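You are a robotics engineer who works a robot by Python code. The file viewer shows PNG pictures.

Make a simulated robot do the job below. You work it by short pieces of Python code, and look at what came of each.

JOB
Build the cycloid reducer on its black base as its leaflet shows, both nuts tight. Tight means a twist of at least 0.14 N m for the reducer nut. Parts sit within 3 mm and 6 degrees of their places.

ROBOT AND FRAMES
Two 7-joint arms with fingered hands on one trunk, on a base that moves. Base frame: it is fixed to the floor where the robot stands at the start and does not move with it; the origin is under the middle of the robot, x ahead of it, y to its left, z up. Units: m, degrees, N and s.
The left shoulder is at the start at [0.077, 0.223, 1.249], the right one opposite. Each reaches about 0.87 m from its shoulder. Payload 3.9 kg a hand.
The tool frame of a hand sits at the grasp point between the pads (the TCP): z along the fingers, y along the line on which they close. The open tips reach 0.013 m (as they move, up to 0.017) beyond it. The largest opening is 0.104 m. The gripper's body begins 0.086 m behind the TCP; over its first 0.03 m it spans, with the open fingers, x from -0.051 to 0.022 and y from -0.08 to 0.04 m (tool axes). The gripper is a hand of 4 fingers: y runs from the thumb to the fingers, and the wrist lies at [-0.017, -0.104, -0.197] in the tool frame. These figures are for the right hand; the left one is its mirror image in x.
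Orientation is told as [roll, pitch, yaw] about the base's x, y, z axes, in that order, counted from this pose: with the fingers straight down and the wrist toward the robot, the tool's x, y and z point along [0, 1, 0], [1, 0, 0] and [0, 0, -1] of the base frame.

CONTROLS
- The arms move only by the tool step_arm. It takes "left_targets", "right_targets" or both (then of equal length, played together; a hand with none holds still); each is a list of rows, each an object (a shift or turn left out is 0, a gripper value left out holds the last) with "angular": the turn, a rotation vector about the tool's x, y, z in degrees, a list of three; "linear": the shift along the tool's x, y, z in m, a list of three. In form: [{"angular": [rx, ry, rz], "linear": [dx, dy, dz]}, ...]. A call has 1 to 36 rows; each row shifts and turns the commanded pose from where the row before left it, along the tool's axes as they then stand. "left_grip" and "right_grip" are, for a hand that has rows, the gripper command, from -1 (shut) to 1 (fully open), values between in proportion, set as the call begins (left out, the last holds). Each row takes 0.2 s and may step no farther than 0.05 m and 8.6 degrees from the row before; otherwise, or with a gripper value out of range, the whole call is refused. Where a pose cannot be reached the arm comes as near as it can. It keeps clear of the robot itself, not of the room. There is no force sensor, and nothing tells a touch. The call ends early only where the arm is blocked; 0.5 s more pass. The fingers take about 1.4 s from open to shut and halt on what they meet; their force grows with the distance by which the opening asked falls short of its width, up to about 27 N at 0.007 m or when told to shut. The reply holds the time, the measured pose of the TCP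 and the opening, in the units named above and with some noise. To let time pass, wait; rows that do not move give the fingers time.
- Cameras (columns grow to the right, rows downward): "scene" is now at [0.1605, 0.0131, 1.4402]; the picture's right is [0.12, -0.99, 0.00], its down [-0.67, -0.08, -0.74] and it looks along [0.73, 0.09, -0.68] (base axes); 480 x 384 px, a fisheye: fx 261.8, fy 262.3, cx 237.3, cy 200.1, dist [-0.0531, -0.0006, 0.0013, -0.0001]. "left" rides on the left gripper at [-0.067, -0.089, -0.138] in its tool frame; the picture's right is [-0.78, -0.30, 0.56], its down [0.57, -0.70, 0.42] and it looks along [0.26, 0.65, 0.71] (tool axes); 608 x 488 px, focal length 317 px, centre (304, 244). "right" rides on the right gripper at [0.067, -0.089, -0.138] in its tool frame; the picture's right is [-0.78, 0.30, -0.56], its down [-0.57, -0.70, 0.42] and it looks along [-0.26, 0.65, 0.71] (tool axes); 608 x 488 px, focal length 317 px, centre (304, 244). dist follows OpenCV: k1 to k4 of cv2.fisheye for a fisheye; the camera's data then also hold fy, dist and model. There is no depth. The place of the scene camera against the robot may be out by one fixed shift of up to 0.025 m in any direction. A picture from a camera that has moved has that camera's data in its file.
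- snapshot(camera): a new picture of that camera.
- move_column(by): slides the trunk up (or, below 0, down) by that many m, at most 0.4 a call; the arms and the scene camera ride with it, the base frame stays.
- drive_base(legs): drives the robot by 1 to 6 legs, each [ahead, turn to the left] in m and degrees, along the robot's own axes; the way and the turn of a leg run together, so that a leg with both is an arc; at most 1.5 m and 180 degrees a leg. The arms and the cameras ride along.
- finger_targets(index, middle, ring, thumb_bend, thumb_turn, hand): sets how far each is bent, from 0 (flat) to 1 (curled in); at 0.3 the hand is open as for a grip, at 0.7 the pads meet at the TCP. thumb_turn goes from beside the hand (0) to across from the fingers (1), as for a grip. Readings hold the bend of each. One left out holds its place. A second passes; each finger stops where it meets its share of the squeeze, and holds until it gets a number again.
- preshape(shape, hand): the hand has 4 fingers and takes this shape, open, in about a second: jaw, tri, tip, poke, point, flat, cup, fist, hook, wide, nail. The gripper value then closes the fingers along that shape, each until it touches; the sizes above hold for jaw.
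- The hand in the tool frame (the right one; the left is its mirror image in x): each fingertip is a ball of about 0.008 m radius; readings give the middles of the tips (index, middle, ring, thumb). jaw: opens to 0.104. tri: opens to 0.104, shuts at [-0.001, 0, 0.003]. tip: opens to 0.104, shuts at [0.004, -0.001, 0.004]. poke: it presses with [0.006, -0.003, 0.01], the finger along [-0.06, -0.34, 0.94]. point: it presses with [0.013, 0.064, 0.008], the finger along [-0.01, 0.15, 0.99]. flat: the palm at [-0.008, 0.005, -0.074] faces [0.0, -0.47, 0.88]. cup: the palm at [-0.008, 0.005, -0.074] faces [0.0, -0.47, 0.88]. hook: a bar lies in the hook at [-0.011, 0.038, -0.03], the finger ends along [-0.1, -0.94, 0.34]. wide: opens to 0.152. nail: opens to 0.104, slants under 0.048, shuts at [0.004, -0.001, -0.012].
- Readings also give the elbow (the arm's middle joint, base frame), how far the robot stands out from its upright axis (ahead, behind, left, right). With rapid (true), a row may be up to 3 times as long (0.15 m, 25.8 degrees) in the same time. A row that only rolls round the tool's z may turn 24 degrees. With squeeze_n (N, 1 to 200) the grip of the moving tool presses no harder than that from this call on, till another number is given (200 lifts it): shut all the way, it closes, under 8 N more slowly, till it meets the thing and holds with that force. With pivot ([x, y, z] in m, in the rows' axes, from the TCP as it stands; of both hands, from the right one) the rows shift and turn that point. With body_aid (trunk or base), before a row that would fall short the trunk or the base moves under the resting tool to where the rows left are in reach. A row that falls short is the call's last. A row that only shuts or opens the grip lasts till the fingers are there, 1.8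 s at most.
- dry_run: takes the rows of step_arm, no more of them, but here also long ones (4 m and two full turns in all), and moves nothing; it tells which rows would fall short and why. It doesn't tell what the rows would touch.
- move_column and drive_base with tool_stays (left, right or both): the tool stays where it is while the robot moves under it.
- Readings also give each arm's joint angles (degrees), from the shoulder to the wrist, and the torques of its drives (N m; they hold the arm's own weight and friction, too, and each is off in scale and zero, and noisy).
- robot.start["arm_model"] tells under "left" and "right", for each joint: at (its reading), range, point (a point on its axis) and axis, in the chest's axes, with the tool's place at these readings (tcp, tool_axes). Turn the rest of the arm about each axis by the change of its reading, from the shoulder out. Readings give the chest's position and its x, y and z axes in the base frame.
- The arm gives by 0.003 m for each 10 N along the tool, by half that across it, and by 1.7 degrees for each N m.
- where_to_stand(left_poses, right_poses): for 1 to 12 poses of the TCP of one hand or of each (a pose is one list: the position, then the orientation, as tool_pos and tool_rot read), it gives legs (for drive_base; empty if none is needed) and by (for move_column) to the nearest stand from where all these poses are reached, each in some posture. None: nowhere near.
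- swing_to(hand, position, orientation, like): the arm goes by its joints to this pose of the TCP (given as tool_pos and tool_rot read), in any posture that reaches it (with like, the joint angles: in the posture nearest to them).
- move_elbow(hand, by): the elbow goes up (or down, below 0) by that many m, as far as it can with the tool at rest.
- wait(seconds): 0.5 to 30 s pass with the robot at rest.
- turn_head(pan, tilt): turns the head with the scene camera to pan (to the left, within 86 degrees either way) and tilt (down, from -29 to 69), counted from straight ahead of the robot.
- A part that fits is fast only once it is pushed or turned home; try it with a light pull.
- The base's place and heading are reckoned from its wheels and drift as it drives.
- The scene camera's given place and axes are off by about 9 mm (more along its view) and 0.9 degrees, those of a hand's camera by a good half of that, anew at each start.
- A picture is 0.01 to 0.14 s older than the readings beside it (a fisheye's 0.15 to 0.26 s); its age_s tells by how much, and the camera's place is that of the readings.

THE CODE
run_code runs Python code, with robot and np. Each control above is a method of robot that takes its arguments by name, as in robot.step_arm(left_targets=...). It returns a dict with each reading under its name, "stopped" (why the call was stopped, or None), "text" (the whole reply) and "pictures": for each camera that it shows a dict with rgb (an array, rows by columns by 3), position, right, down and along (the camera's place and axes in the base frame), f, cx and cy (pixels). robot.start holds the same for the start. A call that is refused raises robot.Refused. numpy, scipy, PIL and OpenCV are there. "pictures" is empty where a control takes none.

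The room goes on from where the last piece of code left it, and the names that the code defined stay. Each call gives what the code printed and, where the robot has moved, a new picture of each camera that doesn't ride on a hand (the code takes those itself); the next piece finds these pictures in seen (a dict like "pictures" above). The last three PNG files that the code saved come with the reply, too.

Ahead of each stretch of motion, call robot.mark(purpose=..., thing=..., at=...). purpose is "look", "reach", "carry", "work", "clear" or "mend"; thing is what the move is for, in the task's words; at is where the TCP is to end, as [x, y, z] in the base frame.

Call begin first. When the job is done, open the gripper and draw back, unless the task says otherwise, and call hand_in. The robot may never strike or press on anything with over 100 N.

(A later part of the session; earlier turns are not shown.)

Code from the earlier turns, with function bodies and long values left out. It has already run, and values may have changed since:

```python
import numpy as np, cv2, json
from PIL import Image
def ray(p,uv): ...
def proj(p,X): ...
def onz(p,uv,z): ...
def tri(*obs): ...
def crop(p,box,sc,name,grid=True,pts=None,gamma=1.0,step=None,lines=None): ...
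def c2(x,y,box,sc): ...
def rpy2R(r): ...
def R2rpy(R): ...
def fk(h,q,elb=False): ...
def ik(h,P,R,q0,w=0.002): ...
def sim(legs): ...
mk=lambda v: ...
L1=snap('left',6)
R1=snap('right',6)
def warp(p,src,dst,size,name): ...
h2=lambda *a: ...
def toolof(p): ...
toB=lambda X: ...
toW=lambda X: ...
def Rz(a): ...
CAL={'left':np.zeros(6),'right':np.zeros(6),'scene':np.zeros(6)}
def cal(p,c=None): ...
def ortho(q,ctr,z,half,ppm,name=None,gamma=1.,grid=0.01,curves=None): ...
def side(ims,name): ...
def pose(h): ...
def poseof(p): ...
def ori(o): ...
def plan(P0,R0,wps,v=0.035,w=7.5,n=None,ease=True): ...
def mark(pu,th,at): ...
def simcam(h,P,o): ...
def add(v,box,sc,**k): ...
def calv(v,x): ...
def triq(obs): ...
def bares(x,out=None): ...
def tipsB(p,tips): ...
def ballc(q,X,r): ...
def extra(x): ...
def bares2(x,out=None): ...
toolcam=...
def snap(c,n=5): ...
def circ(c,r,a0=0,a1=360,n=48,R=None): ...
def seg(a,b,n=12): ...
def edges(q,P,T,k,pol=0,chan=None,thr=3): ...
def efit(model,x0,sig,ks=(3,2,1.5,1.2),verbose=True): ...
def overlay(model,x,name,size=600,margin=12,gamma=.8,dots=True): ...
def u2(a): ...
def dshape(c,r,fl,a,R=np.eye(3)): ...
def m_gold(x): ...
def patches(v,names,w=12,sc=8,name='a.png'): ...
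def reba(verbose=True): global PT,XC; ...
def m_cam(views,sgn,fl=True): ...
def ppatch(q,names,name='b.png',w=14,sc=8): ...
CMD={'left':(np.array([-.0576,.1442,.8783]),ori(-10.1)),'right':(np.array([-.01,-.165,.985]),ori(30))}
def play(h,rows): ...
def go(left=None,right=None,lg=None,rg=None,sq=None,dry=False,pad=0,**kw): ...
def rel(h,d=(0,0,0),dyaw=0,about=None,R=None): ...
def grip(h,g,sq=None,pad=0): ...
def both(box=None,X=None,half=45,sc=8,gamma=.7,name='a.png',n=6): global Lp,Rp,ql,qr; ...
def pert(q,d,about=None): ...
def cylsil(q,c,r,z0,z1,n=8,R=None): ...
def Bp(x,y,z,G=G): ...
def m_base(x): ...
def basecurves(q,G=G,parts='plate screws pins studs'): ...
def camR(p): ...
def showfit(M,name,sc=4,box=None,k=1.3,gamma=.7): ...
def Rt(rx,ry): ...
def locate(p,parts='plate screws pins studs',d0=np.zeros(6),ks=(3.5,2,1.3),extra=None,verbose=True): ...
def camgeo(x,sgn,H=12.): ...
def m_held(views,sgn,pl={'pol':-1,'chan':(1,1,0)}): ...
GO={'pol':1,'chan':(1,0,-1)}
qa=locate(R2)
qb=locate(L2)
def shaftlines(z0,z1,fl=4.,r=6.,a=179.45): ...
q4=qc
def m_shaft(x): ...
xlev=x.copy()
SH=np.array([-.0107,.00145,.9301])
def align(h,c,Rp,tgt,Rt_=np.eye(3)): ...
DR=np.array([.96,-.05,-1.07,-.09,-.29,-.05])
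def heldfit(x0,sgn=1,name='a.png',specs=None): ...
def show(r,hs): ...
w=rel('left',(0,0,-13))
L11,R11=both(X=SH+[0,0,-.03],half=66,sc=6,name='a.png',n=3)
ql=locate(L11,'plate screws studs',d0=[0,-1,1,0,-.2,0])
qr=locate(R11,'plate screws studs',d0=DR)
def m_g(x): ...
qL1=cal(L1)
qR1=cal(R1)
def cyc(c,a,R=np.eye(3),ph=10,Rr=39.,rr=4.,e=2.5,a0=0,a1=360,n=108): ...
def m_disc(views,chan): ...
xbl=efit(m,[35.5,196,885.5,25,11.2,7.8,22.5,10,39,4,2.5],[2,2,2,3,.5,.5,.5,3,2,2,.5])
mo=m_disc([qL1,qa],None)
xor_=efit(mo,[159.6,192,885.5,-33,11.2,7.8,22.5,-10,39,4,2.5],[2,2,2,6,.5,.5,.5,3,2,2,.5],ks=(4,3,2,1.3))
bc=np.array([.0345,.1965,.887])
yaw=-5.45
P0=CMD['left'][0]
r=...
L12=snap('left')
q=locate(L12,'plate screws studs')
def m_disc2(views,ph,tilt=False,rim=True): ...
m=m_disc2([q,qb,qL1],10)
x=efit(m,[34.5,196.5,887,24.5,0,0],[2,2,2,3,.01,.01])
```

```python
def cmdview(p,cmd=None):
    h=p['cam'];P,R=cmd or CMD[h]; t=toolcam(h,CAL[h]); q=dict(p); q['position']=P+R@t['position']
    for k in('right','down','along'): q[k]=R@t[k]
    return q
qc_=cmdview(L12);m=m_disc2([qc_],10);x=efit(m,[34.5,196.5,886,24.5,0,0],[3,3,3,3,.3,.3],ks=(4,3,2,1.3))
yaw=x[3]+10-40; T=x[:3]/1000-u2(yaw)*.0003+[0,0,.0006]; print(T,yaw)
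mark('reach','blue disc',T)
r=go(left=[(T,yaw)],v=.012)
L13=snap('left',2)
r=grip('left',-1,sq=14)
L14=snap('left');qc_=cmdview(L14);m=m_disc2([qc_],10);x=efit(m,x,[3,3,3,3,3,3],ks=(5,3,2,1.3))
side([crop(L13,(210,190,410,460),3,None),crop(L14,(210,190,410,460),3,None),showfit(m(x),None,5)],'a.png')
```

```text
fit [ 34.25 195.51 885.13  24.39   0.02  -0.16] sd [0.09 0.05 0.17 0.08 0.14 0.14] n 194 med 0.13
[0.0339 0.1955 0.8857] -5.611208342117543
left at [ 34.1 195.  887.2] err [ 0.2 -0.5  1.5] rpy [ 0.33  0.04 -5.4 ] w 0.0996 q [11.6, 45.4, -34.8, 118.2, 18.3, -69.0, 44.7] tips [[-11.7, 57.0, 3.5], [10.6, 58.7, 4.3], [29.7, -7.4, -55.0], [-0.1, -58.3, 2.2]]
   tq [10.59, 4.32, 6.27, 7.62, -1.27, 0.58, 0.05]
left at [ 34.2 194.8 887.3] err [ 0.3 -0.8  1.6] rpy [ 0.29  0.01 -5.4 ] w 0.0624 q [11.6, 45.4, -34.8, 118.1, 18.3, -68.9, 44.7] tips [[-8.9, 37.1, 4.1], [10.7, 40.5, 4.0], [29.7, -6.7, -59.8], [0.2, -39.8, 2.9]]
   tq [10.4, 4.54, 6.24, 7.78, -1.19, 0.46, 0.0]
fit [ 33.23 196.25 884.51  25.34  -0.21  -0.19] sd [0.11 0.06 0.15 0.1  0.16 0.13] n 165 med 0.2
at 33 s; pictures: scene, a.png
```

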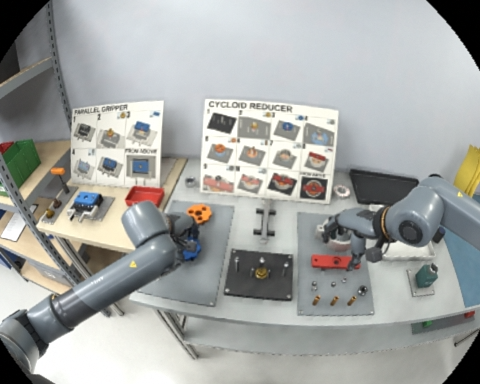

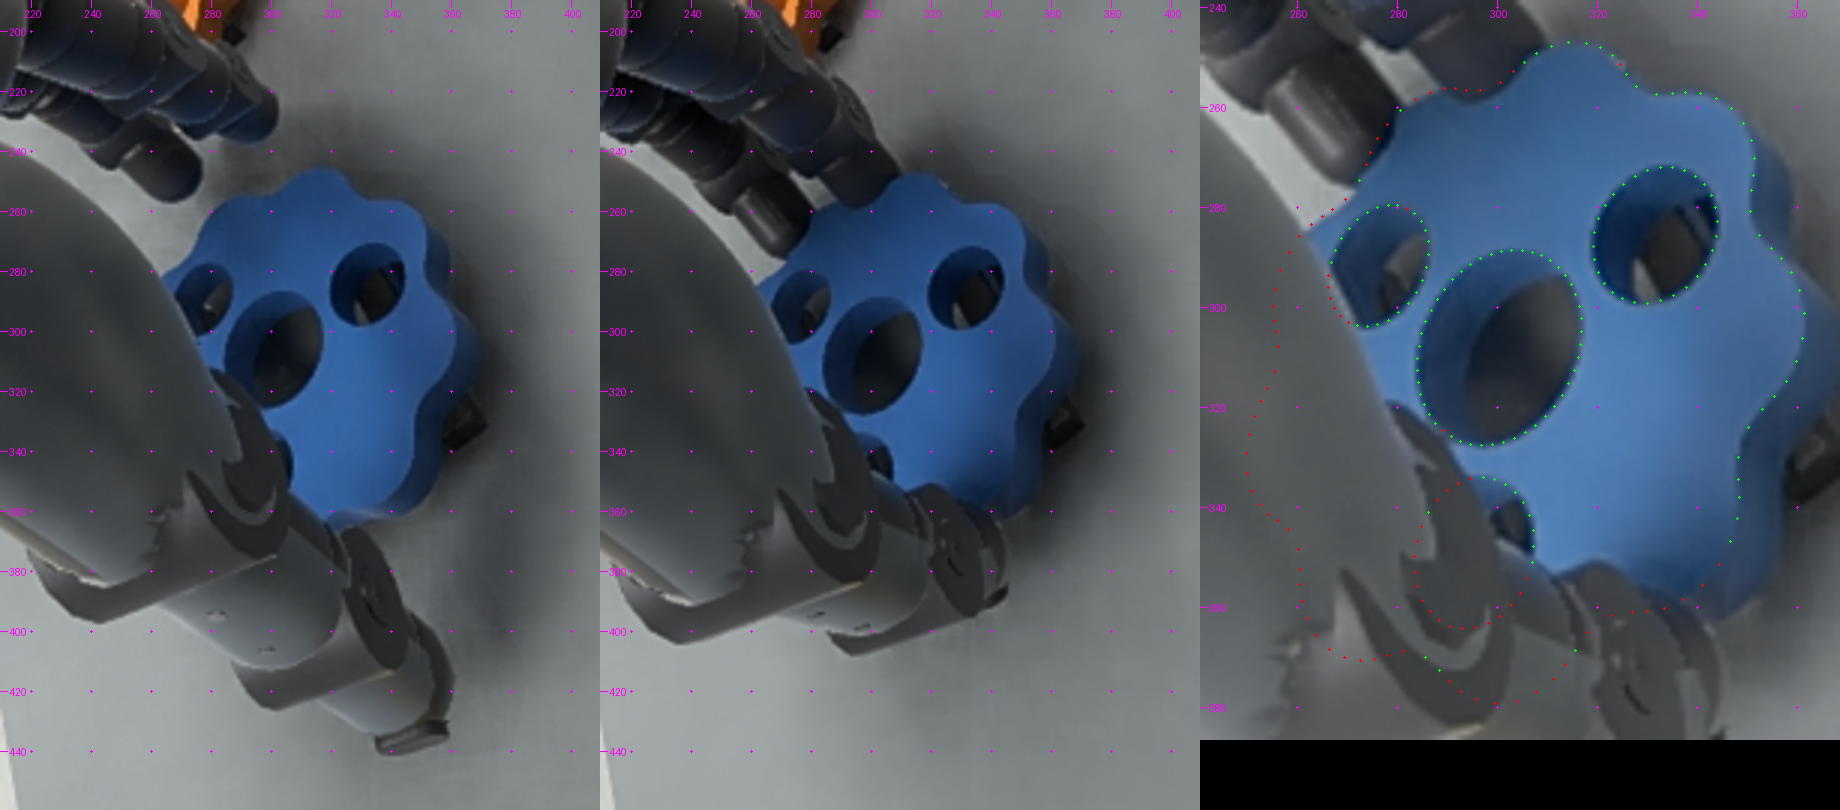

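```python
HUB=np.array([-.0107,-.0010,0])
def carry_to(h,c,Rp,tgt,Rt_):
    D=Rt_@Rp.T; P,R0=CMD[h]; return (np.asarray(tgt)+D@(P-c),D@R0)
w=carry_to('left',x[:3]/1000,Rz(x[3]),HUB+[-.001,.0008,.944],Rz(-.55))
P0,R0_=CMD['left']
mark('carry','blue disc',w[0])
r=go(left=[(P0+[0,0,.02],R0_),(P0+[-.008,-.03,.068],-10),(w[0]+[.006,.04,.012],-25),w],v=.025,w=6)
L15,R15=both(X=HUB+[0,0,.94],half=80,sc=5,name='b.png')
ql=locate(L15,d0=[0,-.5,.5,0,-.2,0]);qr=locate(R15,d0=DR)
m=m_disc2([ql,qr],10);x=efit(m,[-10.7,-1,944,-.5,0,0],[3,3,3,3,3,3],ks=(5,3,2,1.3))
side([showfit([k for k in m(x) if k[0] is q],None,6) for q in(ql,qr)],'a.png')
```

```text
left at [-11.3  -0.5 945.1] err [ 0.1  0.7 -0.1] rpy [ -0.01   0.1  -31.61] w 0.0607 q [29.0, 32.9, -50.9, 122.4, 22.8, -78.2, 38.2] tips [[-8.9, 37.1, 4.1], [10.7, 40.5, 4.0], [29.6, -5.4, -63.8], [0.2, -39.8, 2.9]]
   tq [12.43, 1.15, 5.75, 7.55, -1.25, 0.61, 0.08]
left view shift [-0.31 -1.49  1.31 -0.08 -0.16  0.24] n 178 inl 139 med 0.19
right view shift [ 1.   -0.23 -1.05  0.1  -0.47 -0.07] n 164 inl 134 med 0.18
fit [-12.16  -0.84 944.62  -0.12  -0.5   -0.09] sd [0.03 0.03 0.04 0.07 0.08 0.08] n 317 med 0.24
at 35 s; pictures: scene, b.png, a.png
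```

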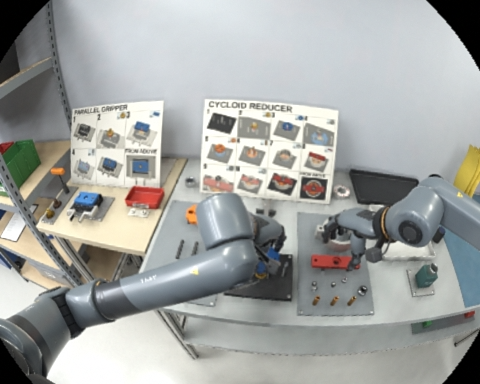

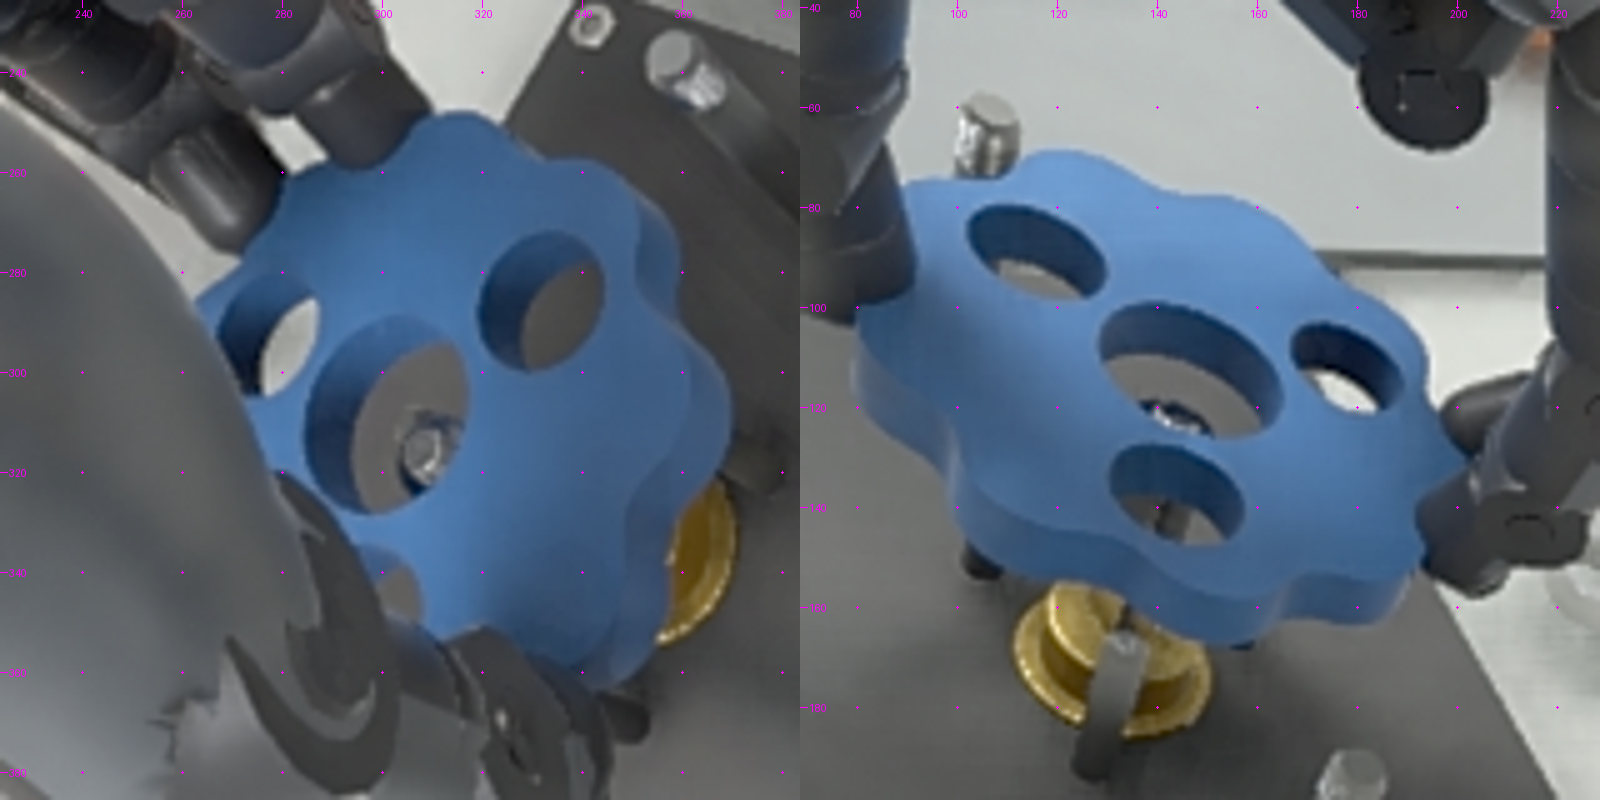

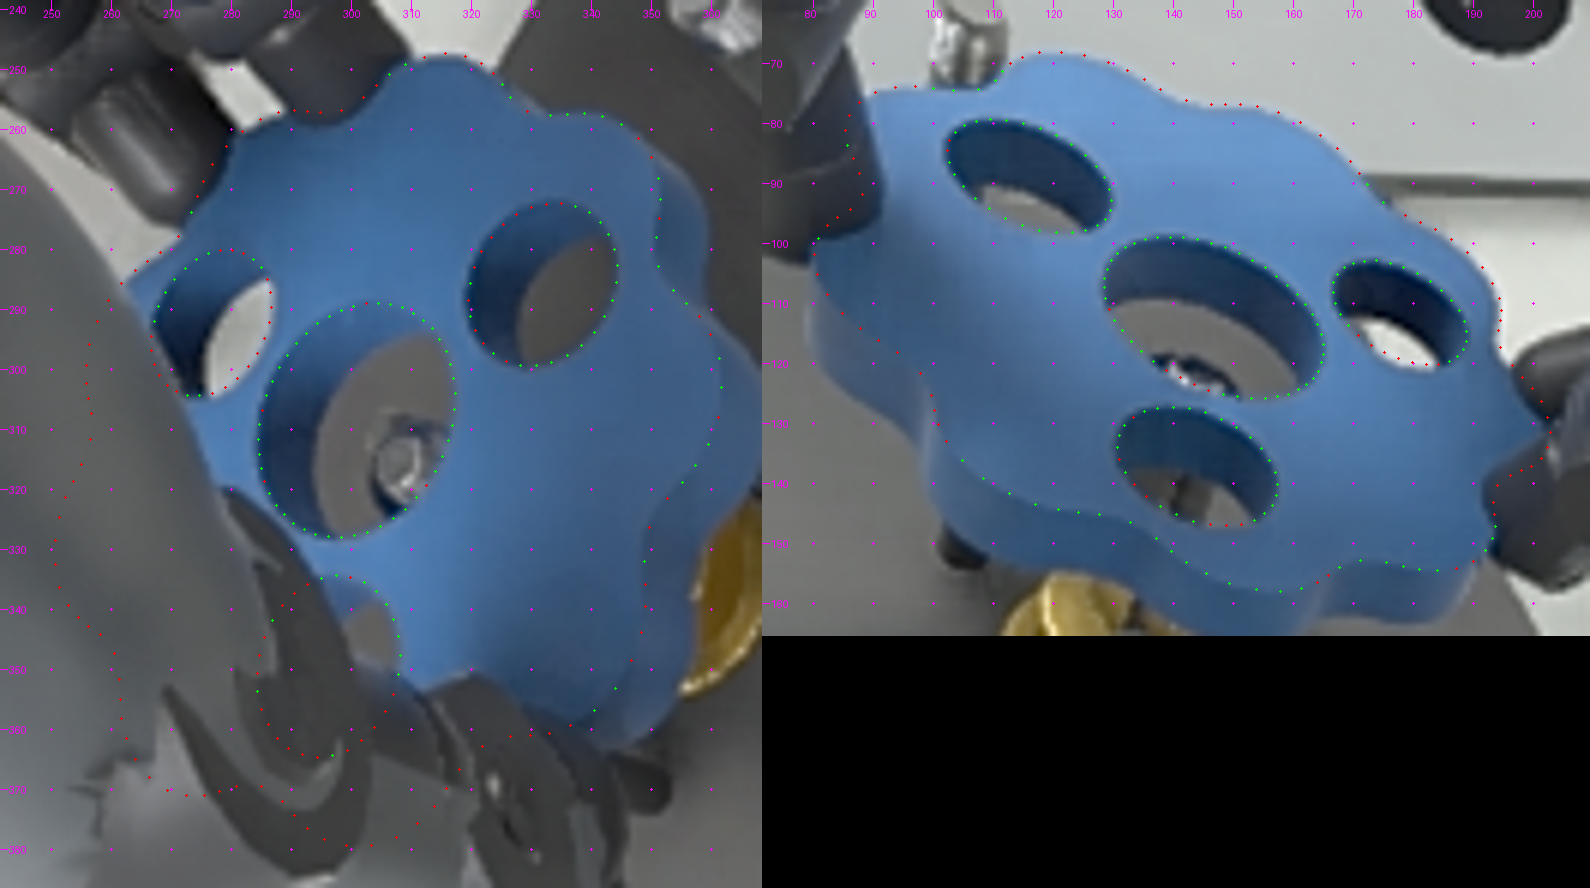

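```python
HUB=np.array([-.01072,-.00092,0])
w=carry_to('left',x[:3]/1000,Rt(x[4],x[5])@Rz(x[3]),HUB+[0,0,.941],Rz(-.55))
w2=(w[0]-[0,0,.0405],w[1]);mark('carry','blue disc',w2[0])
r=go(left=[w,w2],v=.008)
L16,R16=both(X=HUB+[0,0,.90],half=80,sc=5,name='b.png')
ql=locate(L16,'plate screws studs',d0=[0,-.5,.5,0,-.2,0]);qr=locate(R16,'plate screws studs',d0=DR)
m=m_disc2([ql,qr],10);x=efit(m,[-10.7,-1,900.5,-.5,0,0],[3,3,3,3,3,3],ks=(3,2,1.3))
side([showfit([k for k in m(x) if k[0] is q],None,6) for q in(ql,qr)],'a.png')
```

```text
left at [ -8.6  -1.9 901.7] err [ 1.3 -0.6  0.6] rpy [  0.37   0.45 -31.75] w 0.0607 q [26.5, 32.3, -53.8, 117.6, 19.0, -72.4, 37.6] tips [[-8.9, 37.1, 4.1], [10.7, 40.5, 4.0], [29.6, -5.4, -63.8], [0.2, -39.8, 2.9]]
   tq [11.9, 0.75, 5.71, 8.19, -1.26, 0.6, 0.08]
left view shift [-0.12  0.44 -0.19  0.04 -0.04 -0.07] n 134 inl 104 med 0.16
right view shift [-0.33 -1.15  0.79  0.03 -0.27 -0.15] n 157 inl 114 med 0.17
fit [ -9.01  -0.39 899.86  -0.68   0.12   0.03] sd [0.03 0.02 0.04 0.06 0.07 0.07] n 362 med 0.16
at 37 s; pictures: scene, b.png, a.png
```

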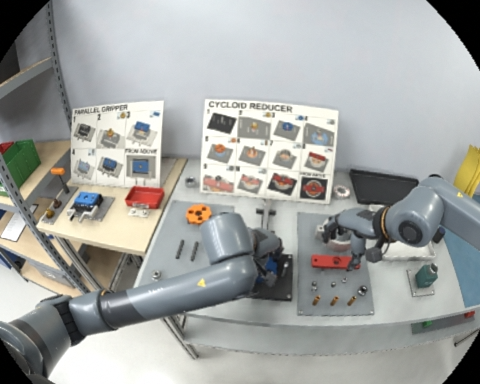

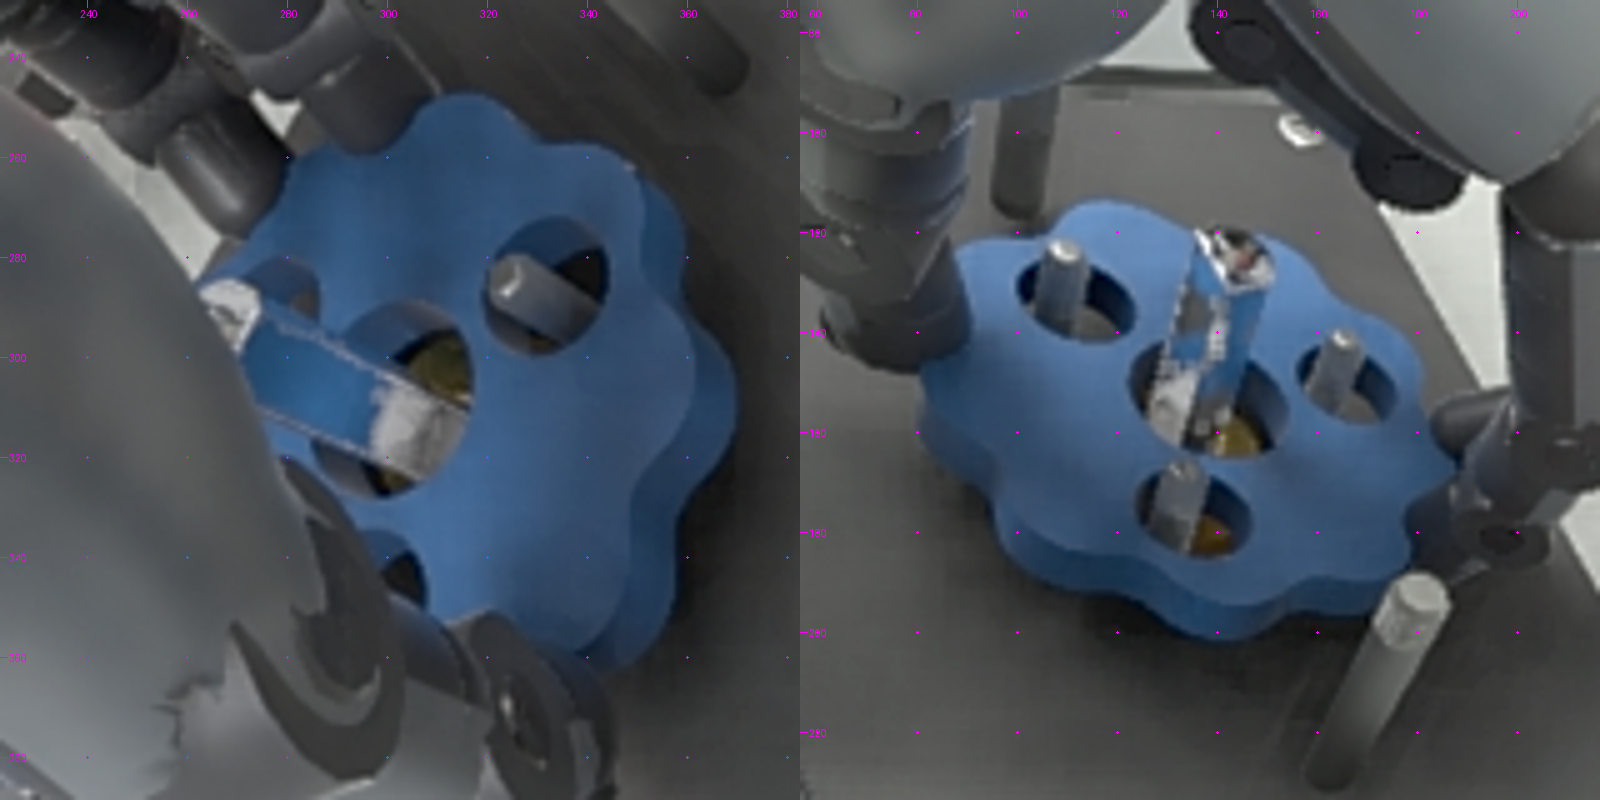

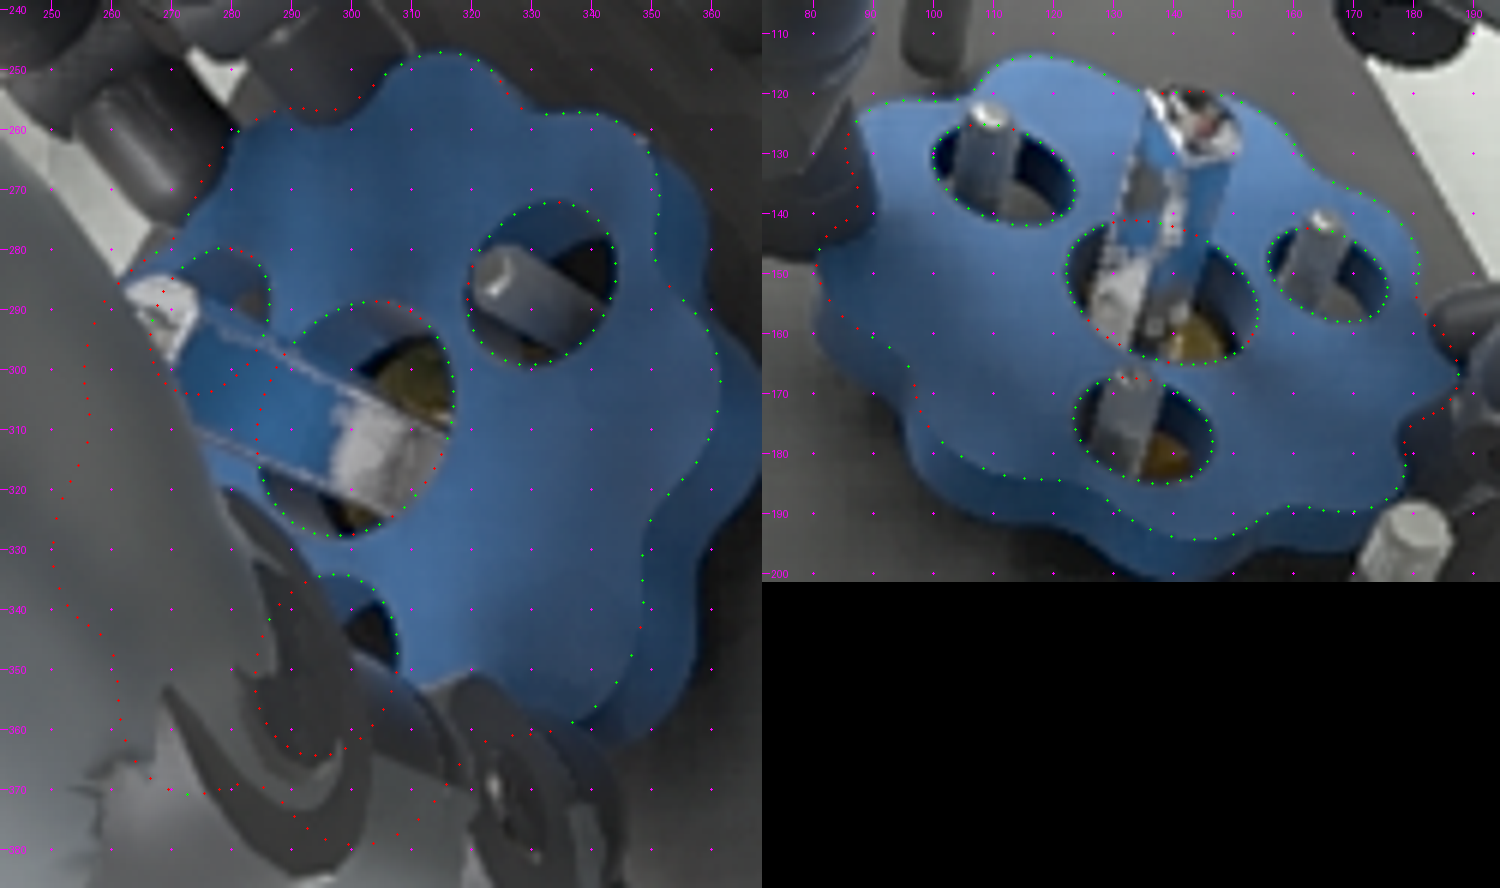

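```python
print(qr['position']*1000,locate(R15,d0=DR)['position']*1000,qa['position']*1000,proj(qr,SH),proj(qa,SH))
w=rel('left',(-1.7,-.5,-.4));r=go(left=[w],n=2)
def discnow(ph,x0,parts='plate screws studs',ks=(3,2,1.3)):
    global ql,qr
    both(X=np.array(x0[:3])/1000,half=80,sc=5,name='b.png')
    ql=locate(Lp,parts,d0=[0,0,0,0,-.15,0]);qr=locate(Rp,parts,d0=[0,0,0,0,-.3,0])
    m=m_disc2([ql,qr],ph);x=efit(m,x0,[3,3,3,3,3,3],ks=ks)
    return x
x=discnow(10,[-10.2,-.8,899.5,-.6,0,0])
```

```text
right view shift [ 1.   -0.23 -1.05  0.1  -0.47 -0.07] n 164 inl 134 med 0.18
[-120.4183 -149.1924 1118.4505] [-121.38   -149.7181 1117.6539] [-121.0777 -149.9735 1118.3323] [143.2742 124.7358] [143.449  124.3565]
left at [-10.   -1.4 900.6] err [ 1.6  0.3 -0.1] rpy [  0.44   0.46 -31.7 ] w 0.0607 q [26.4, 32.4, -53.9, 117.7, 18.9, -72.5, 37.7] tips [[-8.9, 37.1, 4.1], [10.7, 40.5, 4.0], [29.6, -5.4, -63.8], [0.2, -39.8, 2.9]]
   tq [11.7, 0.49, 5.72, 8.1, -1.27, 0.53, 0.05]
left view shift [ 0.36 -0.26  0.94 -0.03 -0.07 -0.13] n 131 inl 103 med 0.17
right view shift [-0.35 -1.16  0.72  0.03 -0.33 -0.17] n 164 inl 119 med 0.17
fit [ -9.94  -0.67 899.9   -0.76   0.06   0.05] sd [0.03 0.02 0.04 0.06 0.07 0.07] n 363 med 0.17
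at 38 s; pictures: scene, b.png
```

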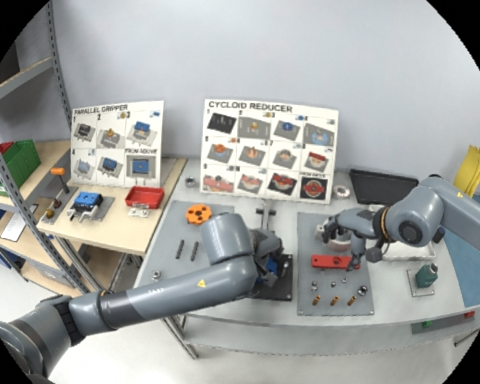

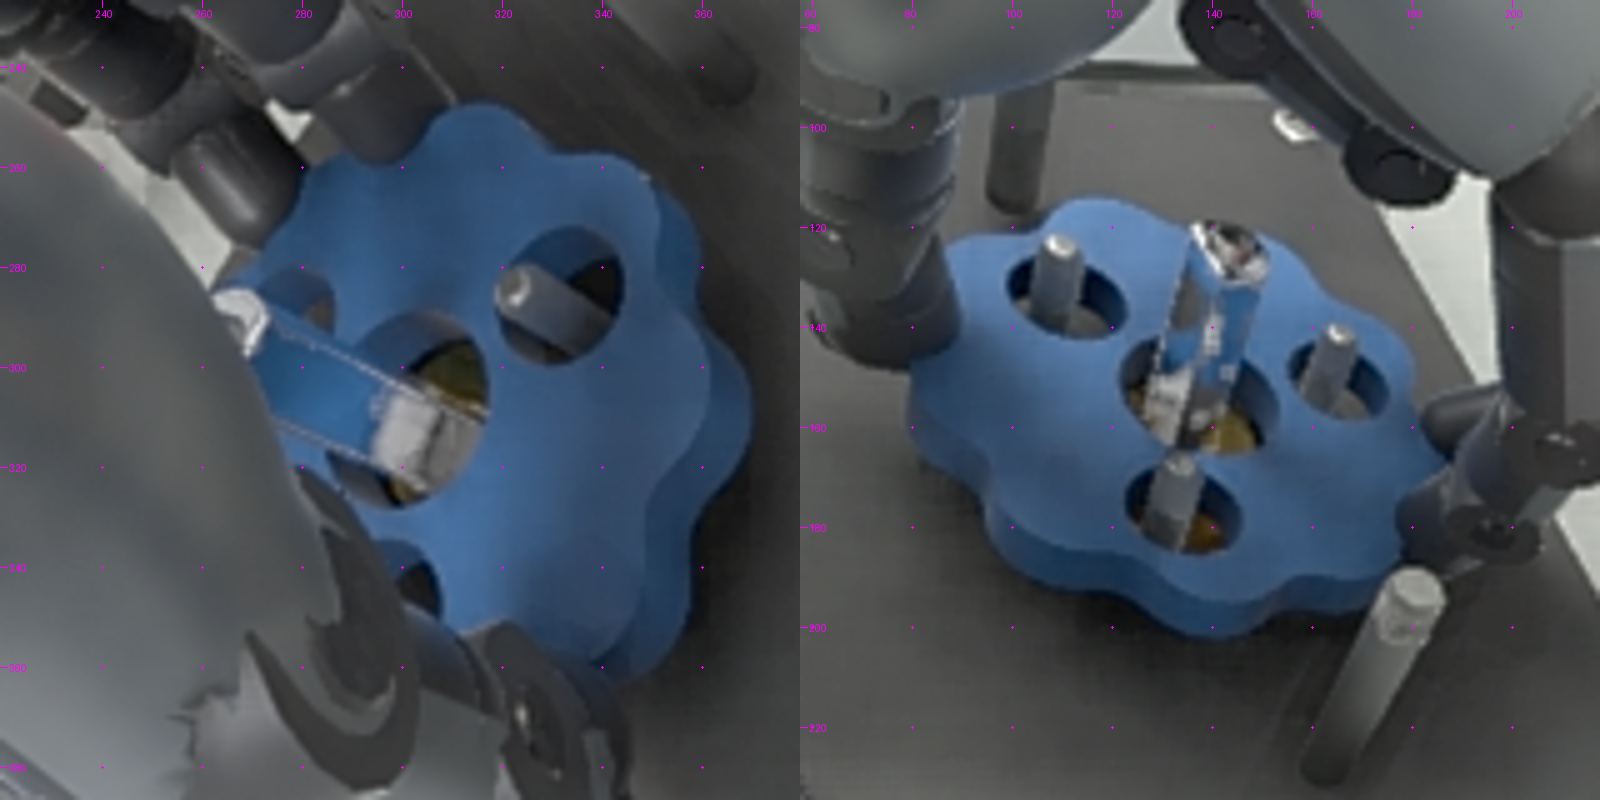

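```python
w=rel('left',(-.2,-.1,-5));r=go(left=[w],n=3)
x=discnow(10,[-10.6,-.9,895,-.6,0,0])
```

```text
left at [ -9.4  -1.6 896.1] err [2.4 0.3 0.4] rpy [  0.31   0.48 -31.62] w 0.0609 q [26.2, 32.1, -54.3, 117.0, 18.5, -71.9, 37.7] tips [[-8.9, 37.1, 4.1], [10.7, 40.5, 4.0], [29.6, -5.4, -63.8], [0.2, -39.8, 2.9]]
   tq [11.69, 0.19, 5.79, 7.71, -1.24, 0.69, 0.0]
left view shift [-0.28 -1.11  0.56  0.04 -0.12 -0.22] n 141 inl 108 med 0.21
right view shift [-0.4  -1.13  0.96  0.06 -0.26 -0.12] n 136 inl 105 med 0.15
fit [-10.08  -1.52 895.03  -0.7    0.3   -0.01] sd [0.03 0.02 0.04 0.06 0.08 0.07] n 366 med 0.16
at 39 s; pictures: scene, b.png
```

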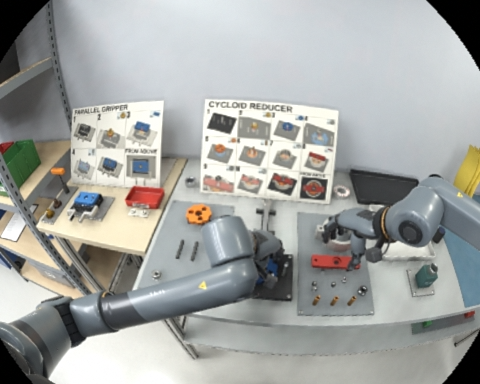

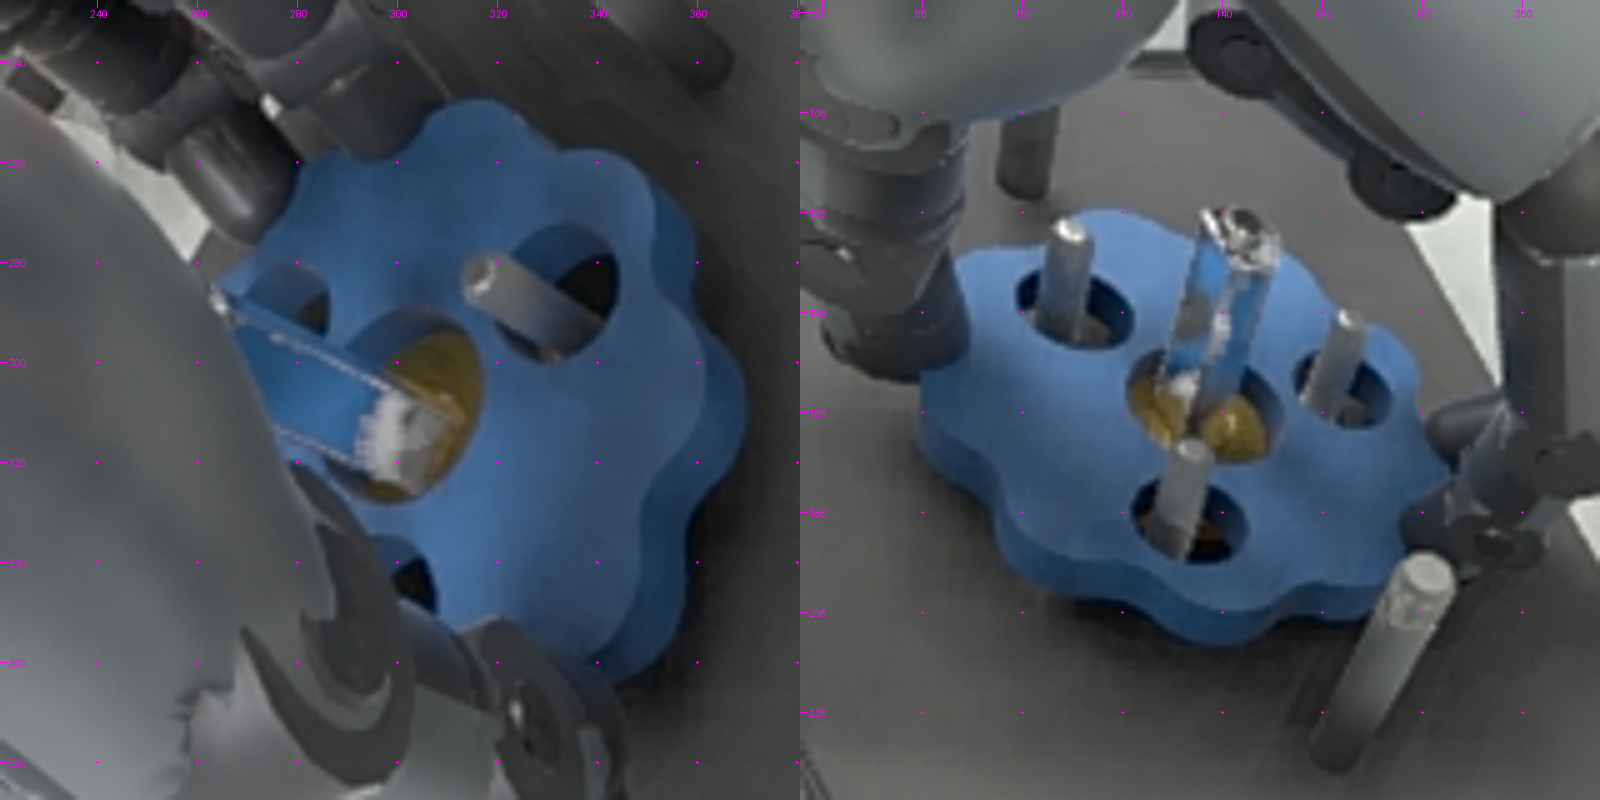

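```python
w=rel('left',(-.2,.3,-7.2));r=go(left=[w],n=3)
x=discnow(10,[-10.4,-1.1,888,-.6,0,0])
if x[2]<889.5:
    mark('clear','blue disc',w[0]); r=grip('left',.65)
    x=discnow(10,[-10.4,-1.1,887.3,-.6,0,0])
```

```text
left at [-10.8  -0.5 888.4] err [ 1.2  1.  -0.1] rpy [  0.33   0.55 -31.81] w 0.0609 q [25.6, 32.2, -54.7, 116.4, 17.8, -70.9, 37.7] tips [[-8.9, 37.1, 4.1], [10.7, 40.5, 4.0], [29.6, -5.4, -63.8], [0.2, -39.8, 2.9]]
   tq [11.43, -0.15, 5.62, 8.02, -1.26, 0.61, 0.02]
left view shift [ 0.23 -1.62  1.72 -0.07 -0.06 -0.09] n 142 inl 107 med 0.18
right view shift [-0.4  -1.24  0.87  0.09 -0.28 -0.14] n 133 inl 101 med 0.17
fit [-10.81  -1.1  888.33  -0.67   0.17   0.15] sd [0.03 0.02 0.05 0.06 0.08 0.08] n 310 med 0.18
left at [-10.8  -0.5 888.8] err [1.3 1.  0.3] rpy [  0.33   0.53 -31.79] w 0.0858 q [25.6, 32.1, -54.6, 116.4, 17.8, -70.9, 37.7] tips [[-10.9, 49.9, 4.4], [10.7, 49.8, 4.0], [30.4, -6.5, -55.0], [-0.7, -51.6, 2.8]]
   tq [11.62, 0.59, 5.55, 7.97, -1.11, 0.53, 0.03]
left view shift [ 0.39 -1.56  1.13  0.02 -0.07 -0.06] n 143 inl 111 med 0.18
right view shift [-0.33 -1.26  0.91  0.02 -0.24 -0.17] n 134 inl 99 med 0.18
fit [-10.95  -1.01 887.62  -0.53   0.29  -0.6 ] sd [0.03 0.02 0.05 0.06 0.08 0.07] n 335 med 0.19
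at 41 s; pictures: scene, b.png
```

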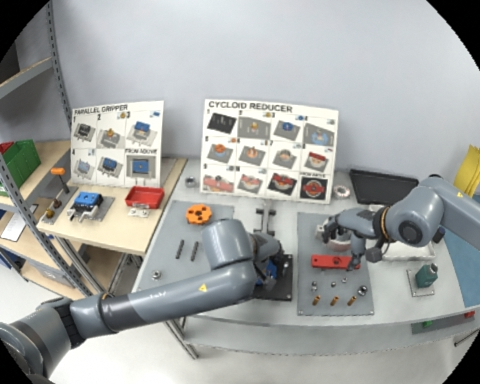

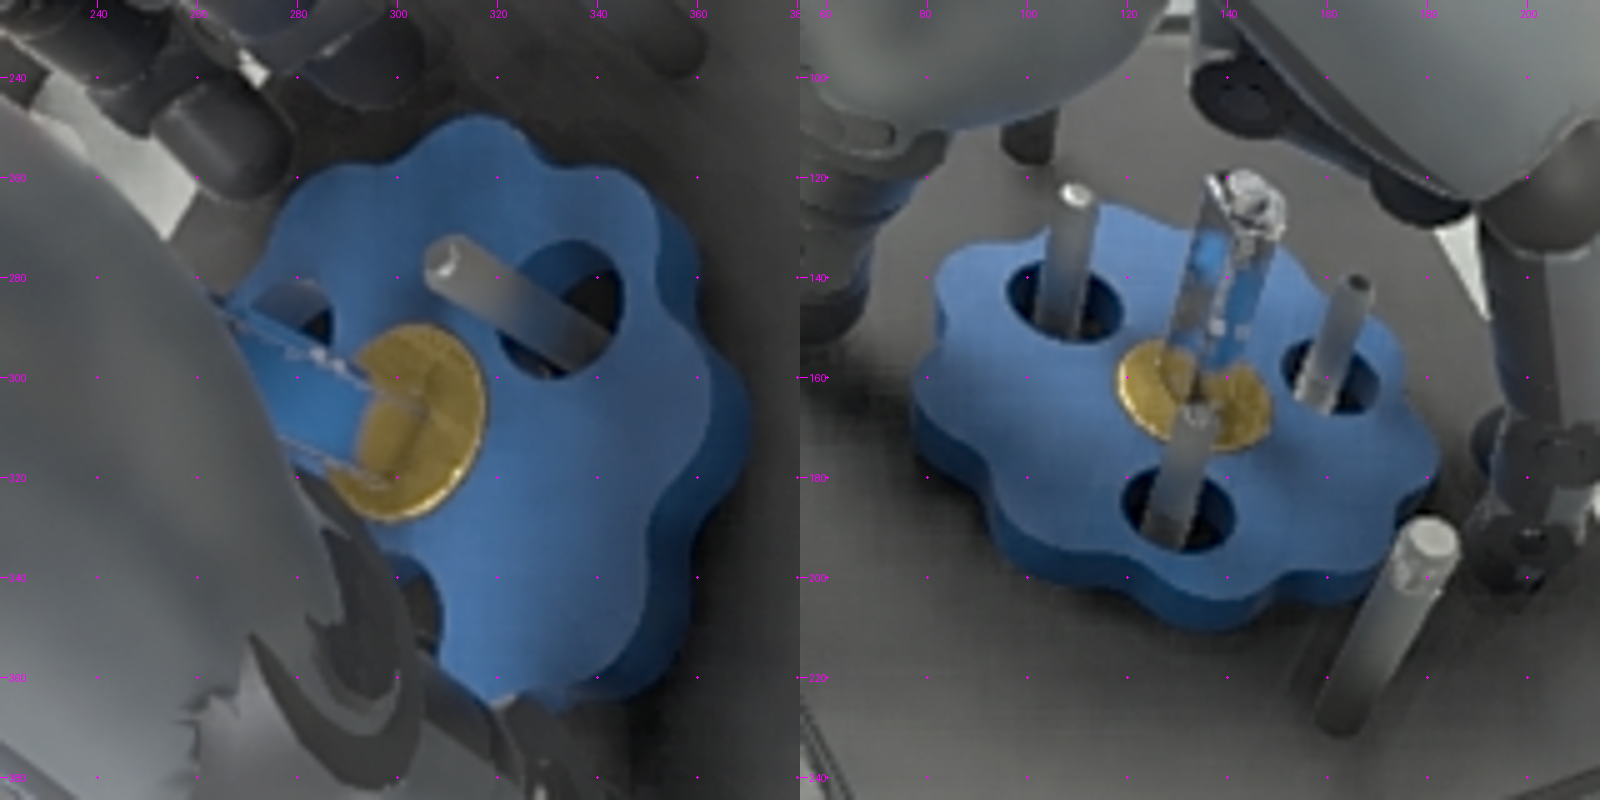

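```python
X=triq([(qL1,(527.3,408.5)),(q4,(172,419))]);print(X)
side([ortho(qL1,X[:2],.879,.025,12),ortho(q4,X[:2],.879,.025,12)],'a.png')
sc_=np.array([X[0],X[1],.879]);P0=CMD['left'][0]
go(left=[(P0+[0,0,.04],-32),(P0+[0,.01,.066],-33),(P0+[-.015,.09,.075],-42),(sc_+[0,-.02,.06],-52),(sc_+[0,0,.03],-55),(sc_,-55)],dry=True);
```

```text
[-0.0531  0.255   0.8784]
12 every row is in reach
left fingertips at the last pose, as now bent (base frame): [[0.683, 0.23, 0.875], [0.692, 0.25, 0.875], [0.647, 0.29, 0.935], [0.594, 0.281, 0.877]]
at 41 s; pictures: scene, a.png
```

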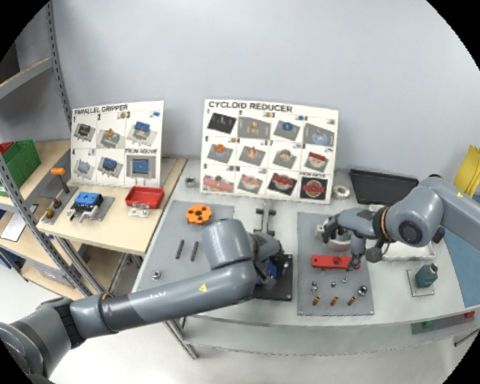

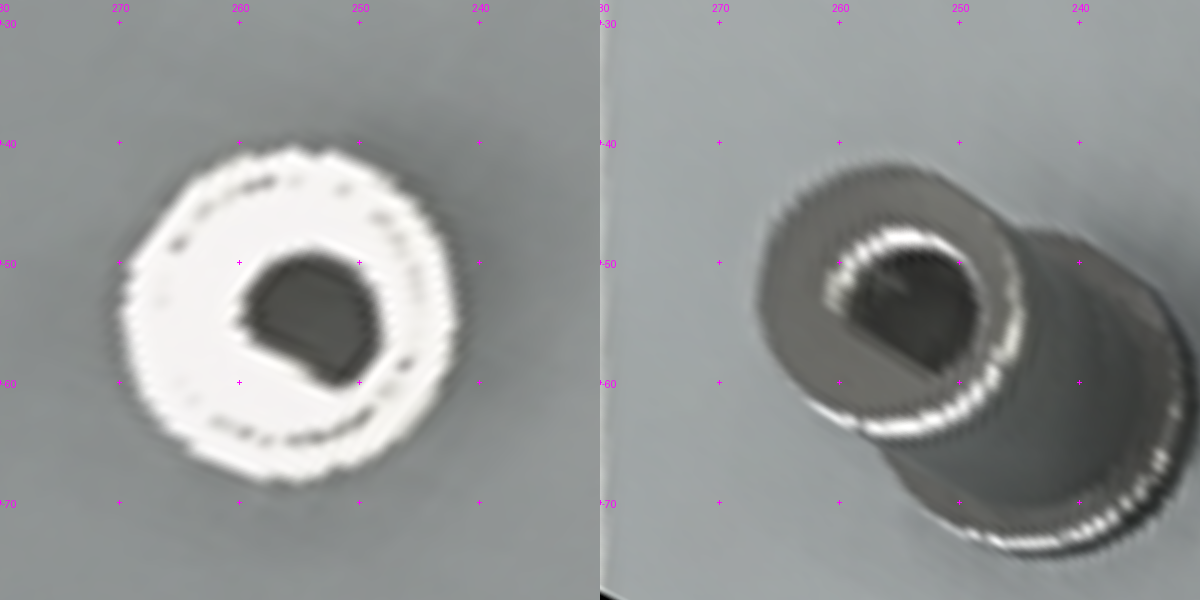

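```python
sc_=np.array([-.0533,.2557,.879]);P0,R0_=CMD['left'];yaw=-57
mark('clear','blue disc',P0+[0,0,.062])
r=go(left=[(P0+[0,0,.03],-32),(P0+[0,.004,.062],-33)],v=.025)
mark('reach','silver cam',sc_)
r=go(left=[(P0+[-.015,.09,.072],-42),(sc_+[0,-.02,.05],-54),(sc_-u2(yaw)*.001+[0,0,.024],yaw)],lg=-.25,v=.035)
L17=snap('left');qc_=cmdview(L17);u=proj(qc_,sc_).astype(int)
side([crop(L17,(u[0]-35,u[1]-35,u[0]+45,u[1]+45),9,None),ortho(qc_,sc_[:2],.878,.025,14)],'a.png')
```

```text
left at [-10.5   2.3 952.1] err [ 1.6 -0.1  1.6] rpy [  0.04   0.1  -32.89] w 0.0858 q [29.1, 33.4, -49.7, 123.1, 24.4, -78.4, 36.3] tips [[-10.9, 49.9, 4.4], [10.7, 49.8, 4.0], [29.2, -6.9, -53.7], [-0.7, -51.6, 2.8]]
   tq [12.4, 0.39, 5.95, 7.37, -1.16, 0.42, 0.08]
left at [-52.6 256.1 903.4] err [ 1.2 -0.4  0.4] rpy [  0.13   0.27 -57.03] w 0.0366 q [-2.4, 70.3, -15.8, 126.4, 77.6, -53.4, -23.9] tips [[-8.8, 26.8, 3.8], [11.0, 26.9, 3.5], [29.2, -6.9, -53.7], [-0.1, -28.1, 3.0]]
   tq [8.56, 7.93, 7.27, 5.13, -0.63, 0.43, 0.05]
at 45 s; pictures: scene, a.png
```

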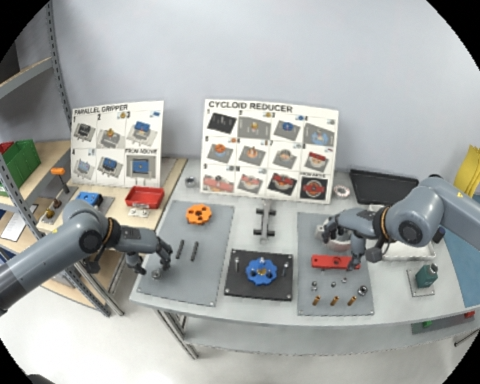

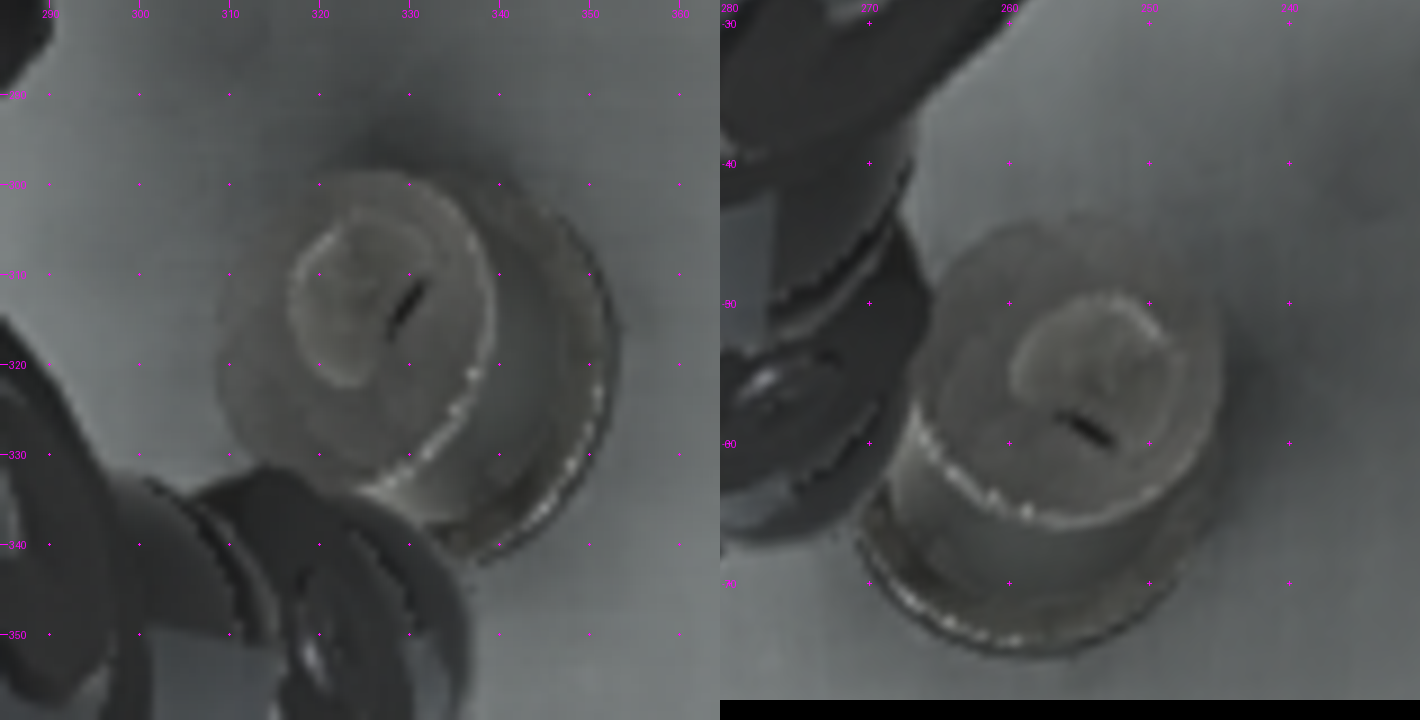

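```python
v0=[(qL1,[('hole',-150,90,{'pol':-1}),('flat',.05,.95,{'pol':-1})]),(q4,[('hole',-130,70,{'pol':-1}),('flat',.1,.9,{'pol':-1}),('top',-30,130,{'pol':-1})])]
m=m_held(v0,-1);xs_=efit(m,np.r_[-54.4,253.7,879,149,0,0,xlev[6:]],[2,2,1,6,.01,.01,.2,.2,.1,.1,.1,.1],ks=(2,1.5,1.2))
T=np.array([-.0548,.2557,.8789])+u2(yaw)*.0005-u2(yaw+90)*.0008
r=go(left=[(T,yaw)],v=.012)
L18=snap('left')
r=grip('left',-1,sq=10)
L19=snap('left')
side([crop(p,(265,270,355,360),9,None,gamma=.6) for p in(L18,L19)],'a.png')
```

```text
fit [-54.67 253.91 879.61 135.19  -0.    -0.     5.7    3.37  10.86  14.16  12.1    0.94] sd [0.07 0.06 0.07 1.11 0.01 0.01 0.05 0.07 0.05 0.1  0.1  0.1 ] n 103 med 0.18
left at [-54.  256.3 879.5] err [1.2 1.4 0.6] rpy [ -0.     0.36 -56.92] w 0.0366 q [-2.4, 68.3, -18.9, 124.5, 74.9, -51.8, -25.0] tips [[-8.8, 26.8, 3.8], [11.0, 26.9, 3.5], [29.2, -6.9, -53.7], [-0.1, -28.1, 3.0]]
   tq [7.54, 7.99, 7.52, 5.32, -0.62, 0.58, 0.01]
left at [-54.7 255.7 880.9] err [0.5 0.8 2. ] rpy [  0.21   0.29 -56.88] w 0.0125 q [-2.3, 68.3, -18.9, 124.6, 74.6, -51.8, -24.8] tips [[-8.2, 13.5, 3.7], [11.5, 16.3, 4.7], [29.7, -7.1, -61.0], [0.0, -15.9, 3.4]]
   tq [7.44, 7.07, 6.04, 5.33, -0.46, 0.4, 0.02]
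at 48 s; pictures: scene, a.png
```

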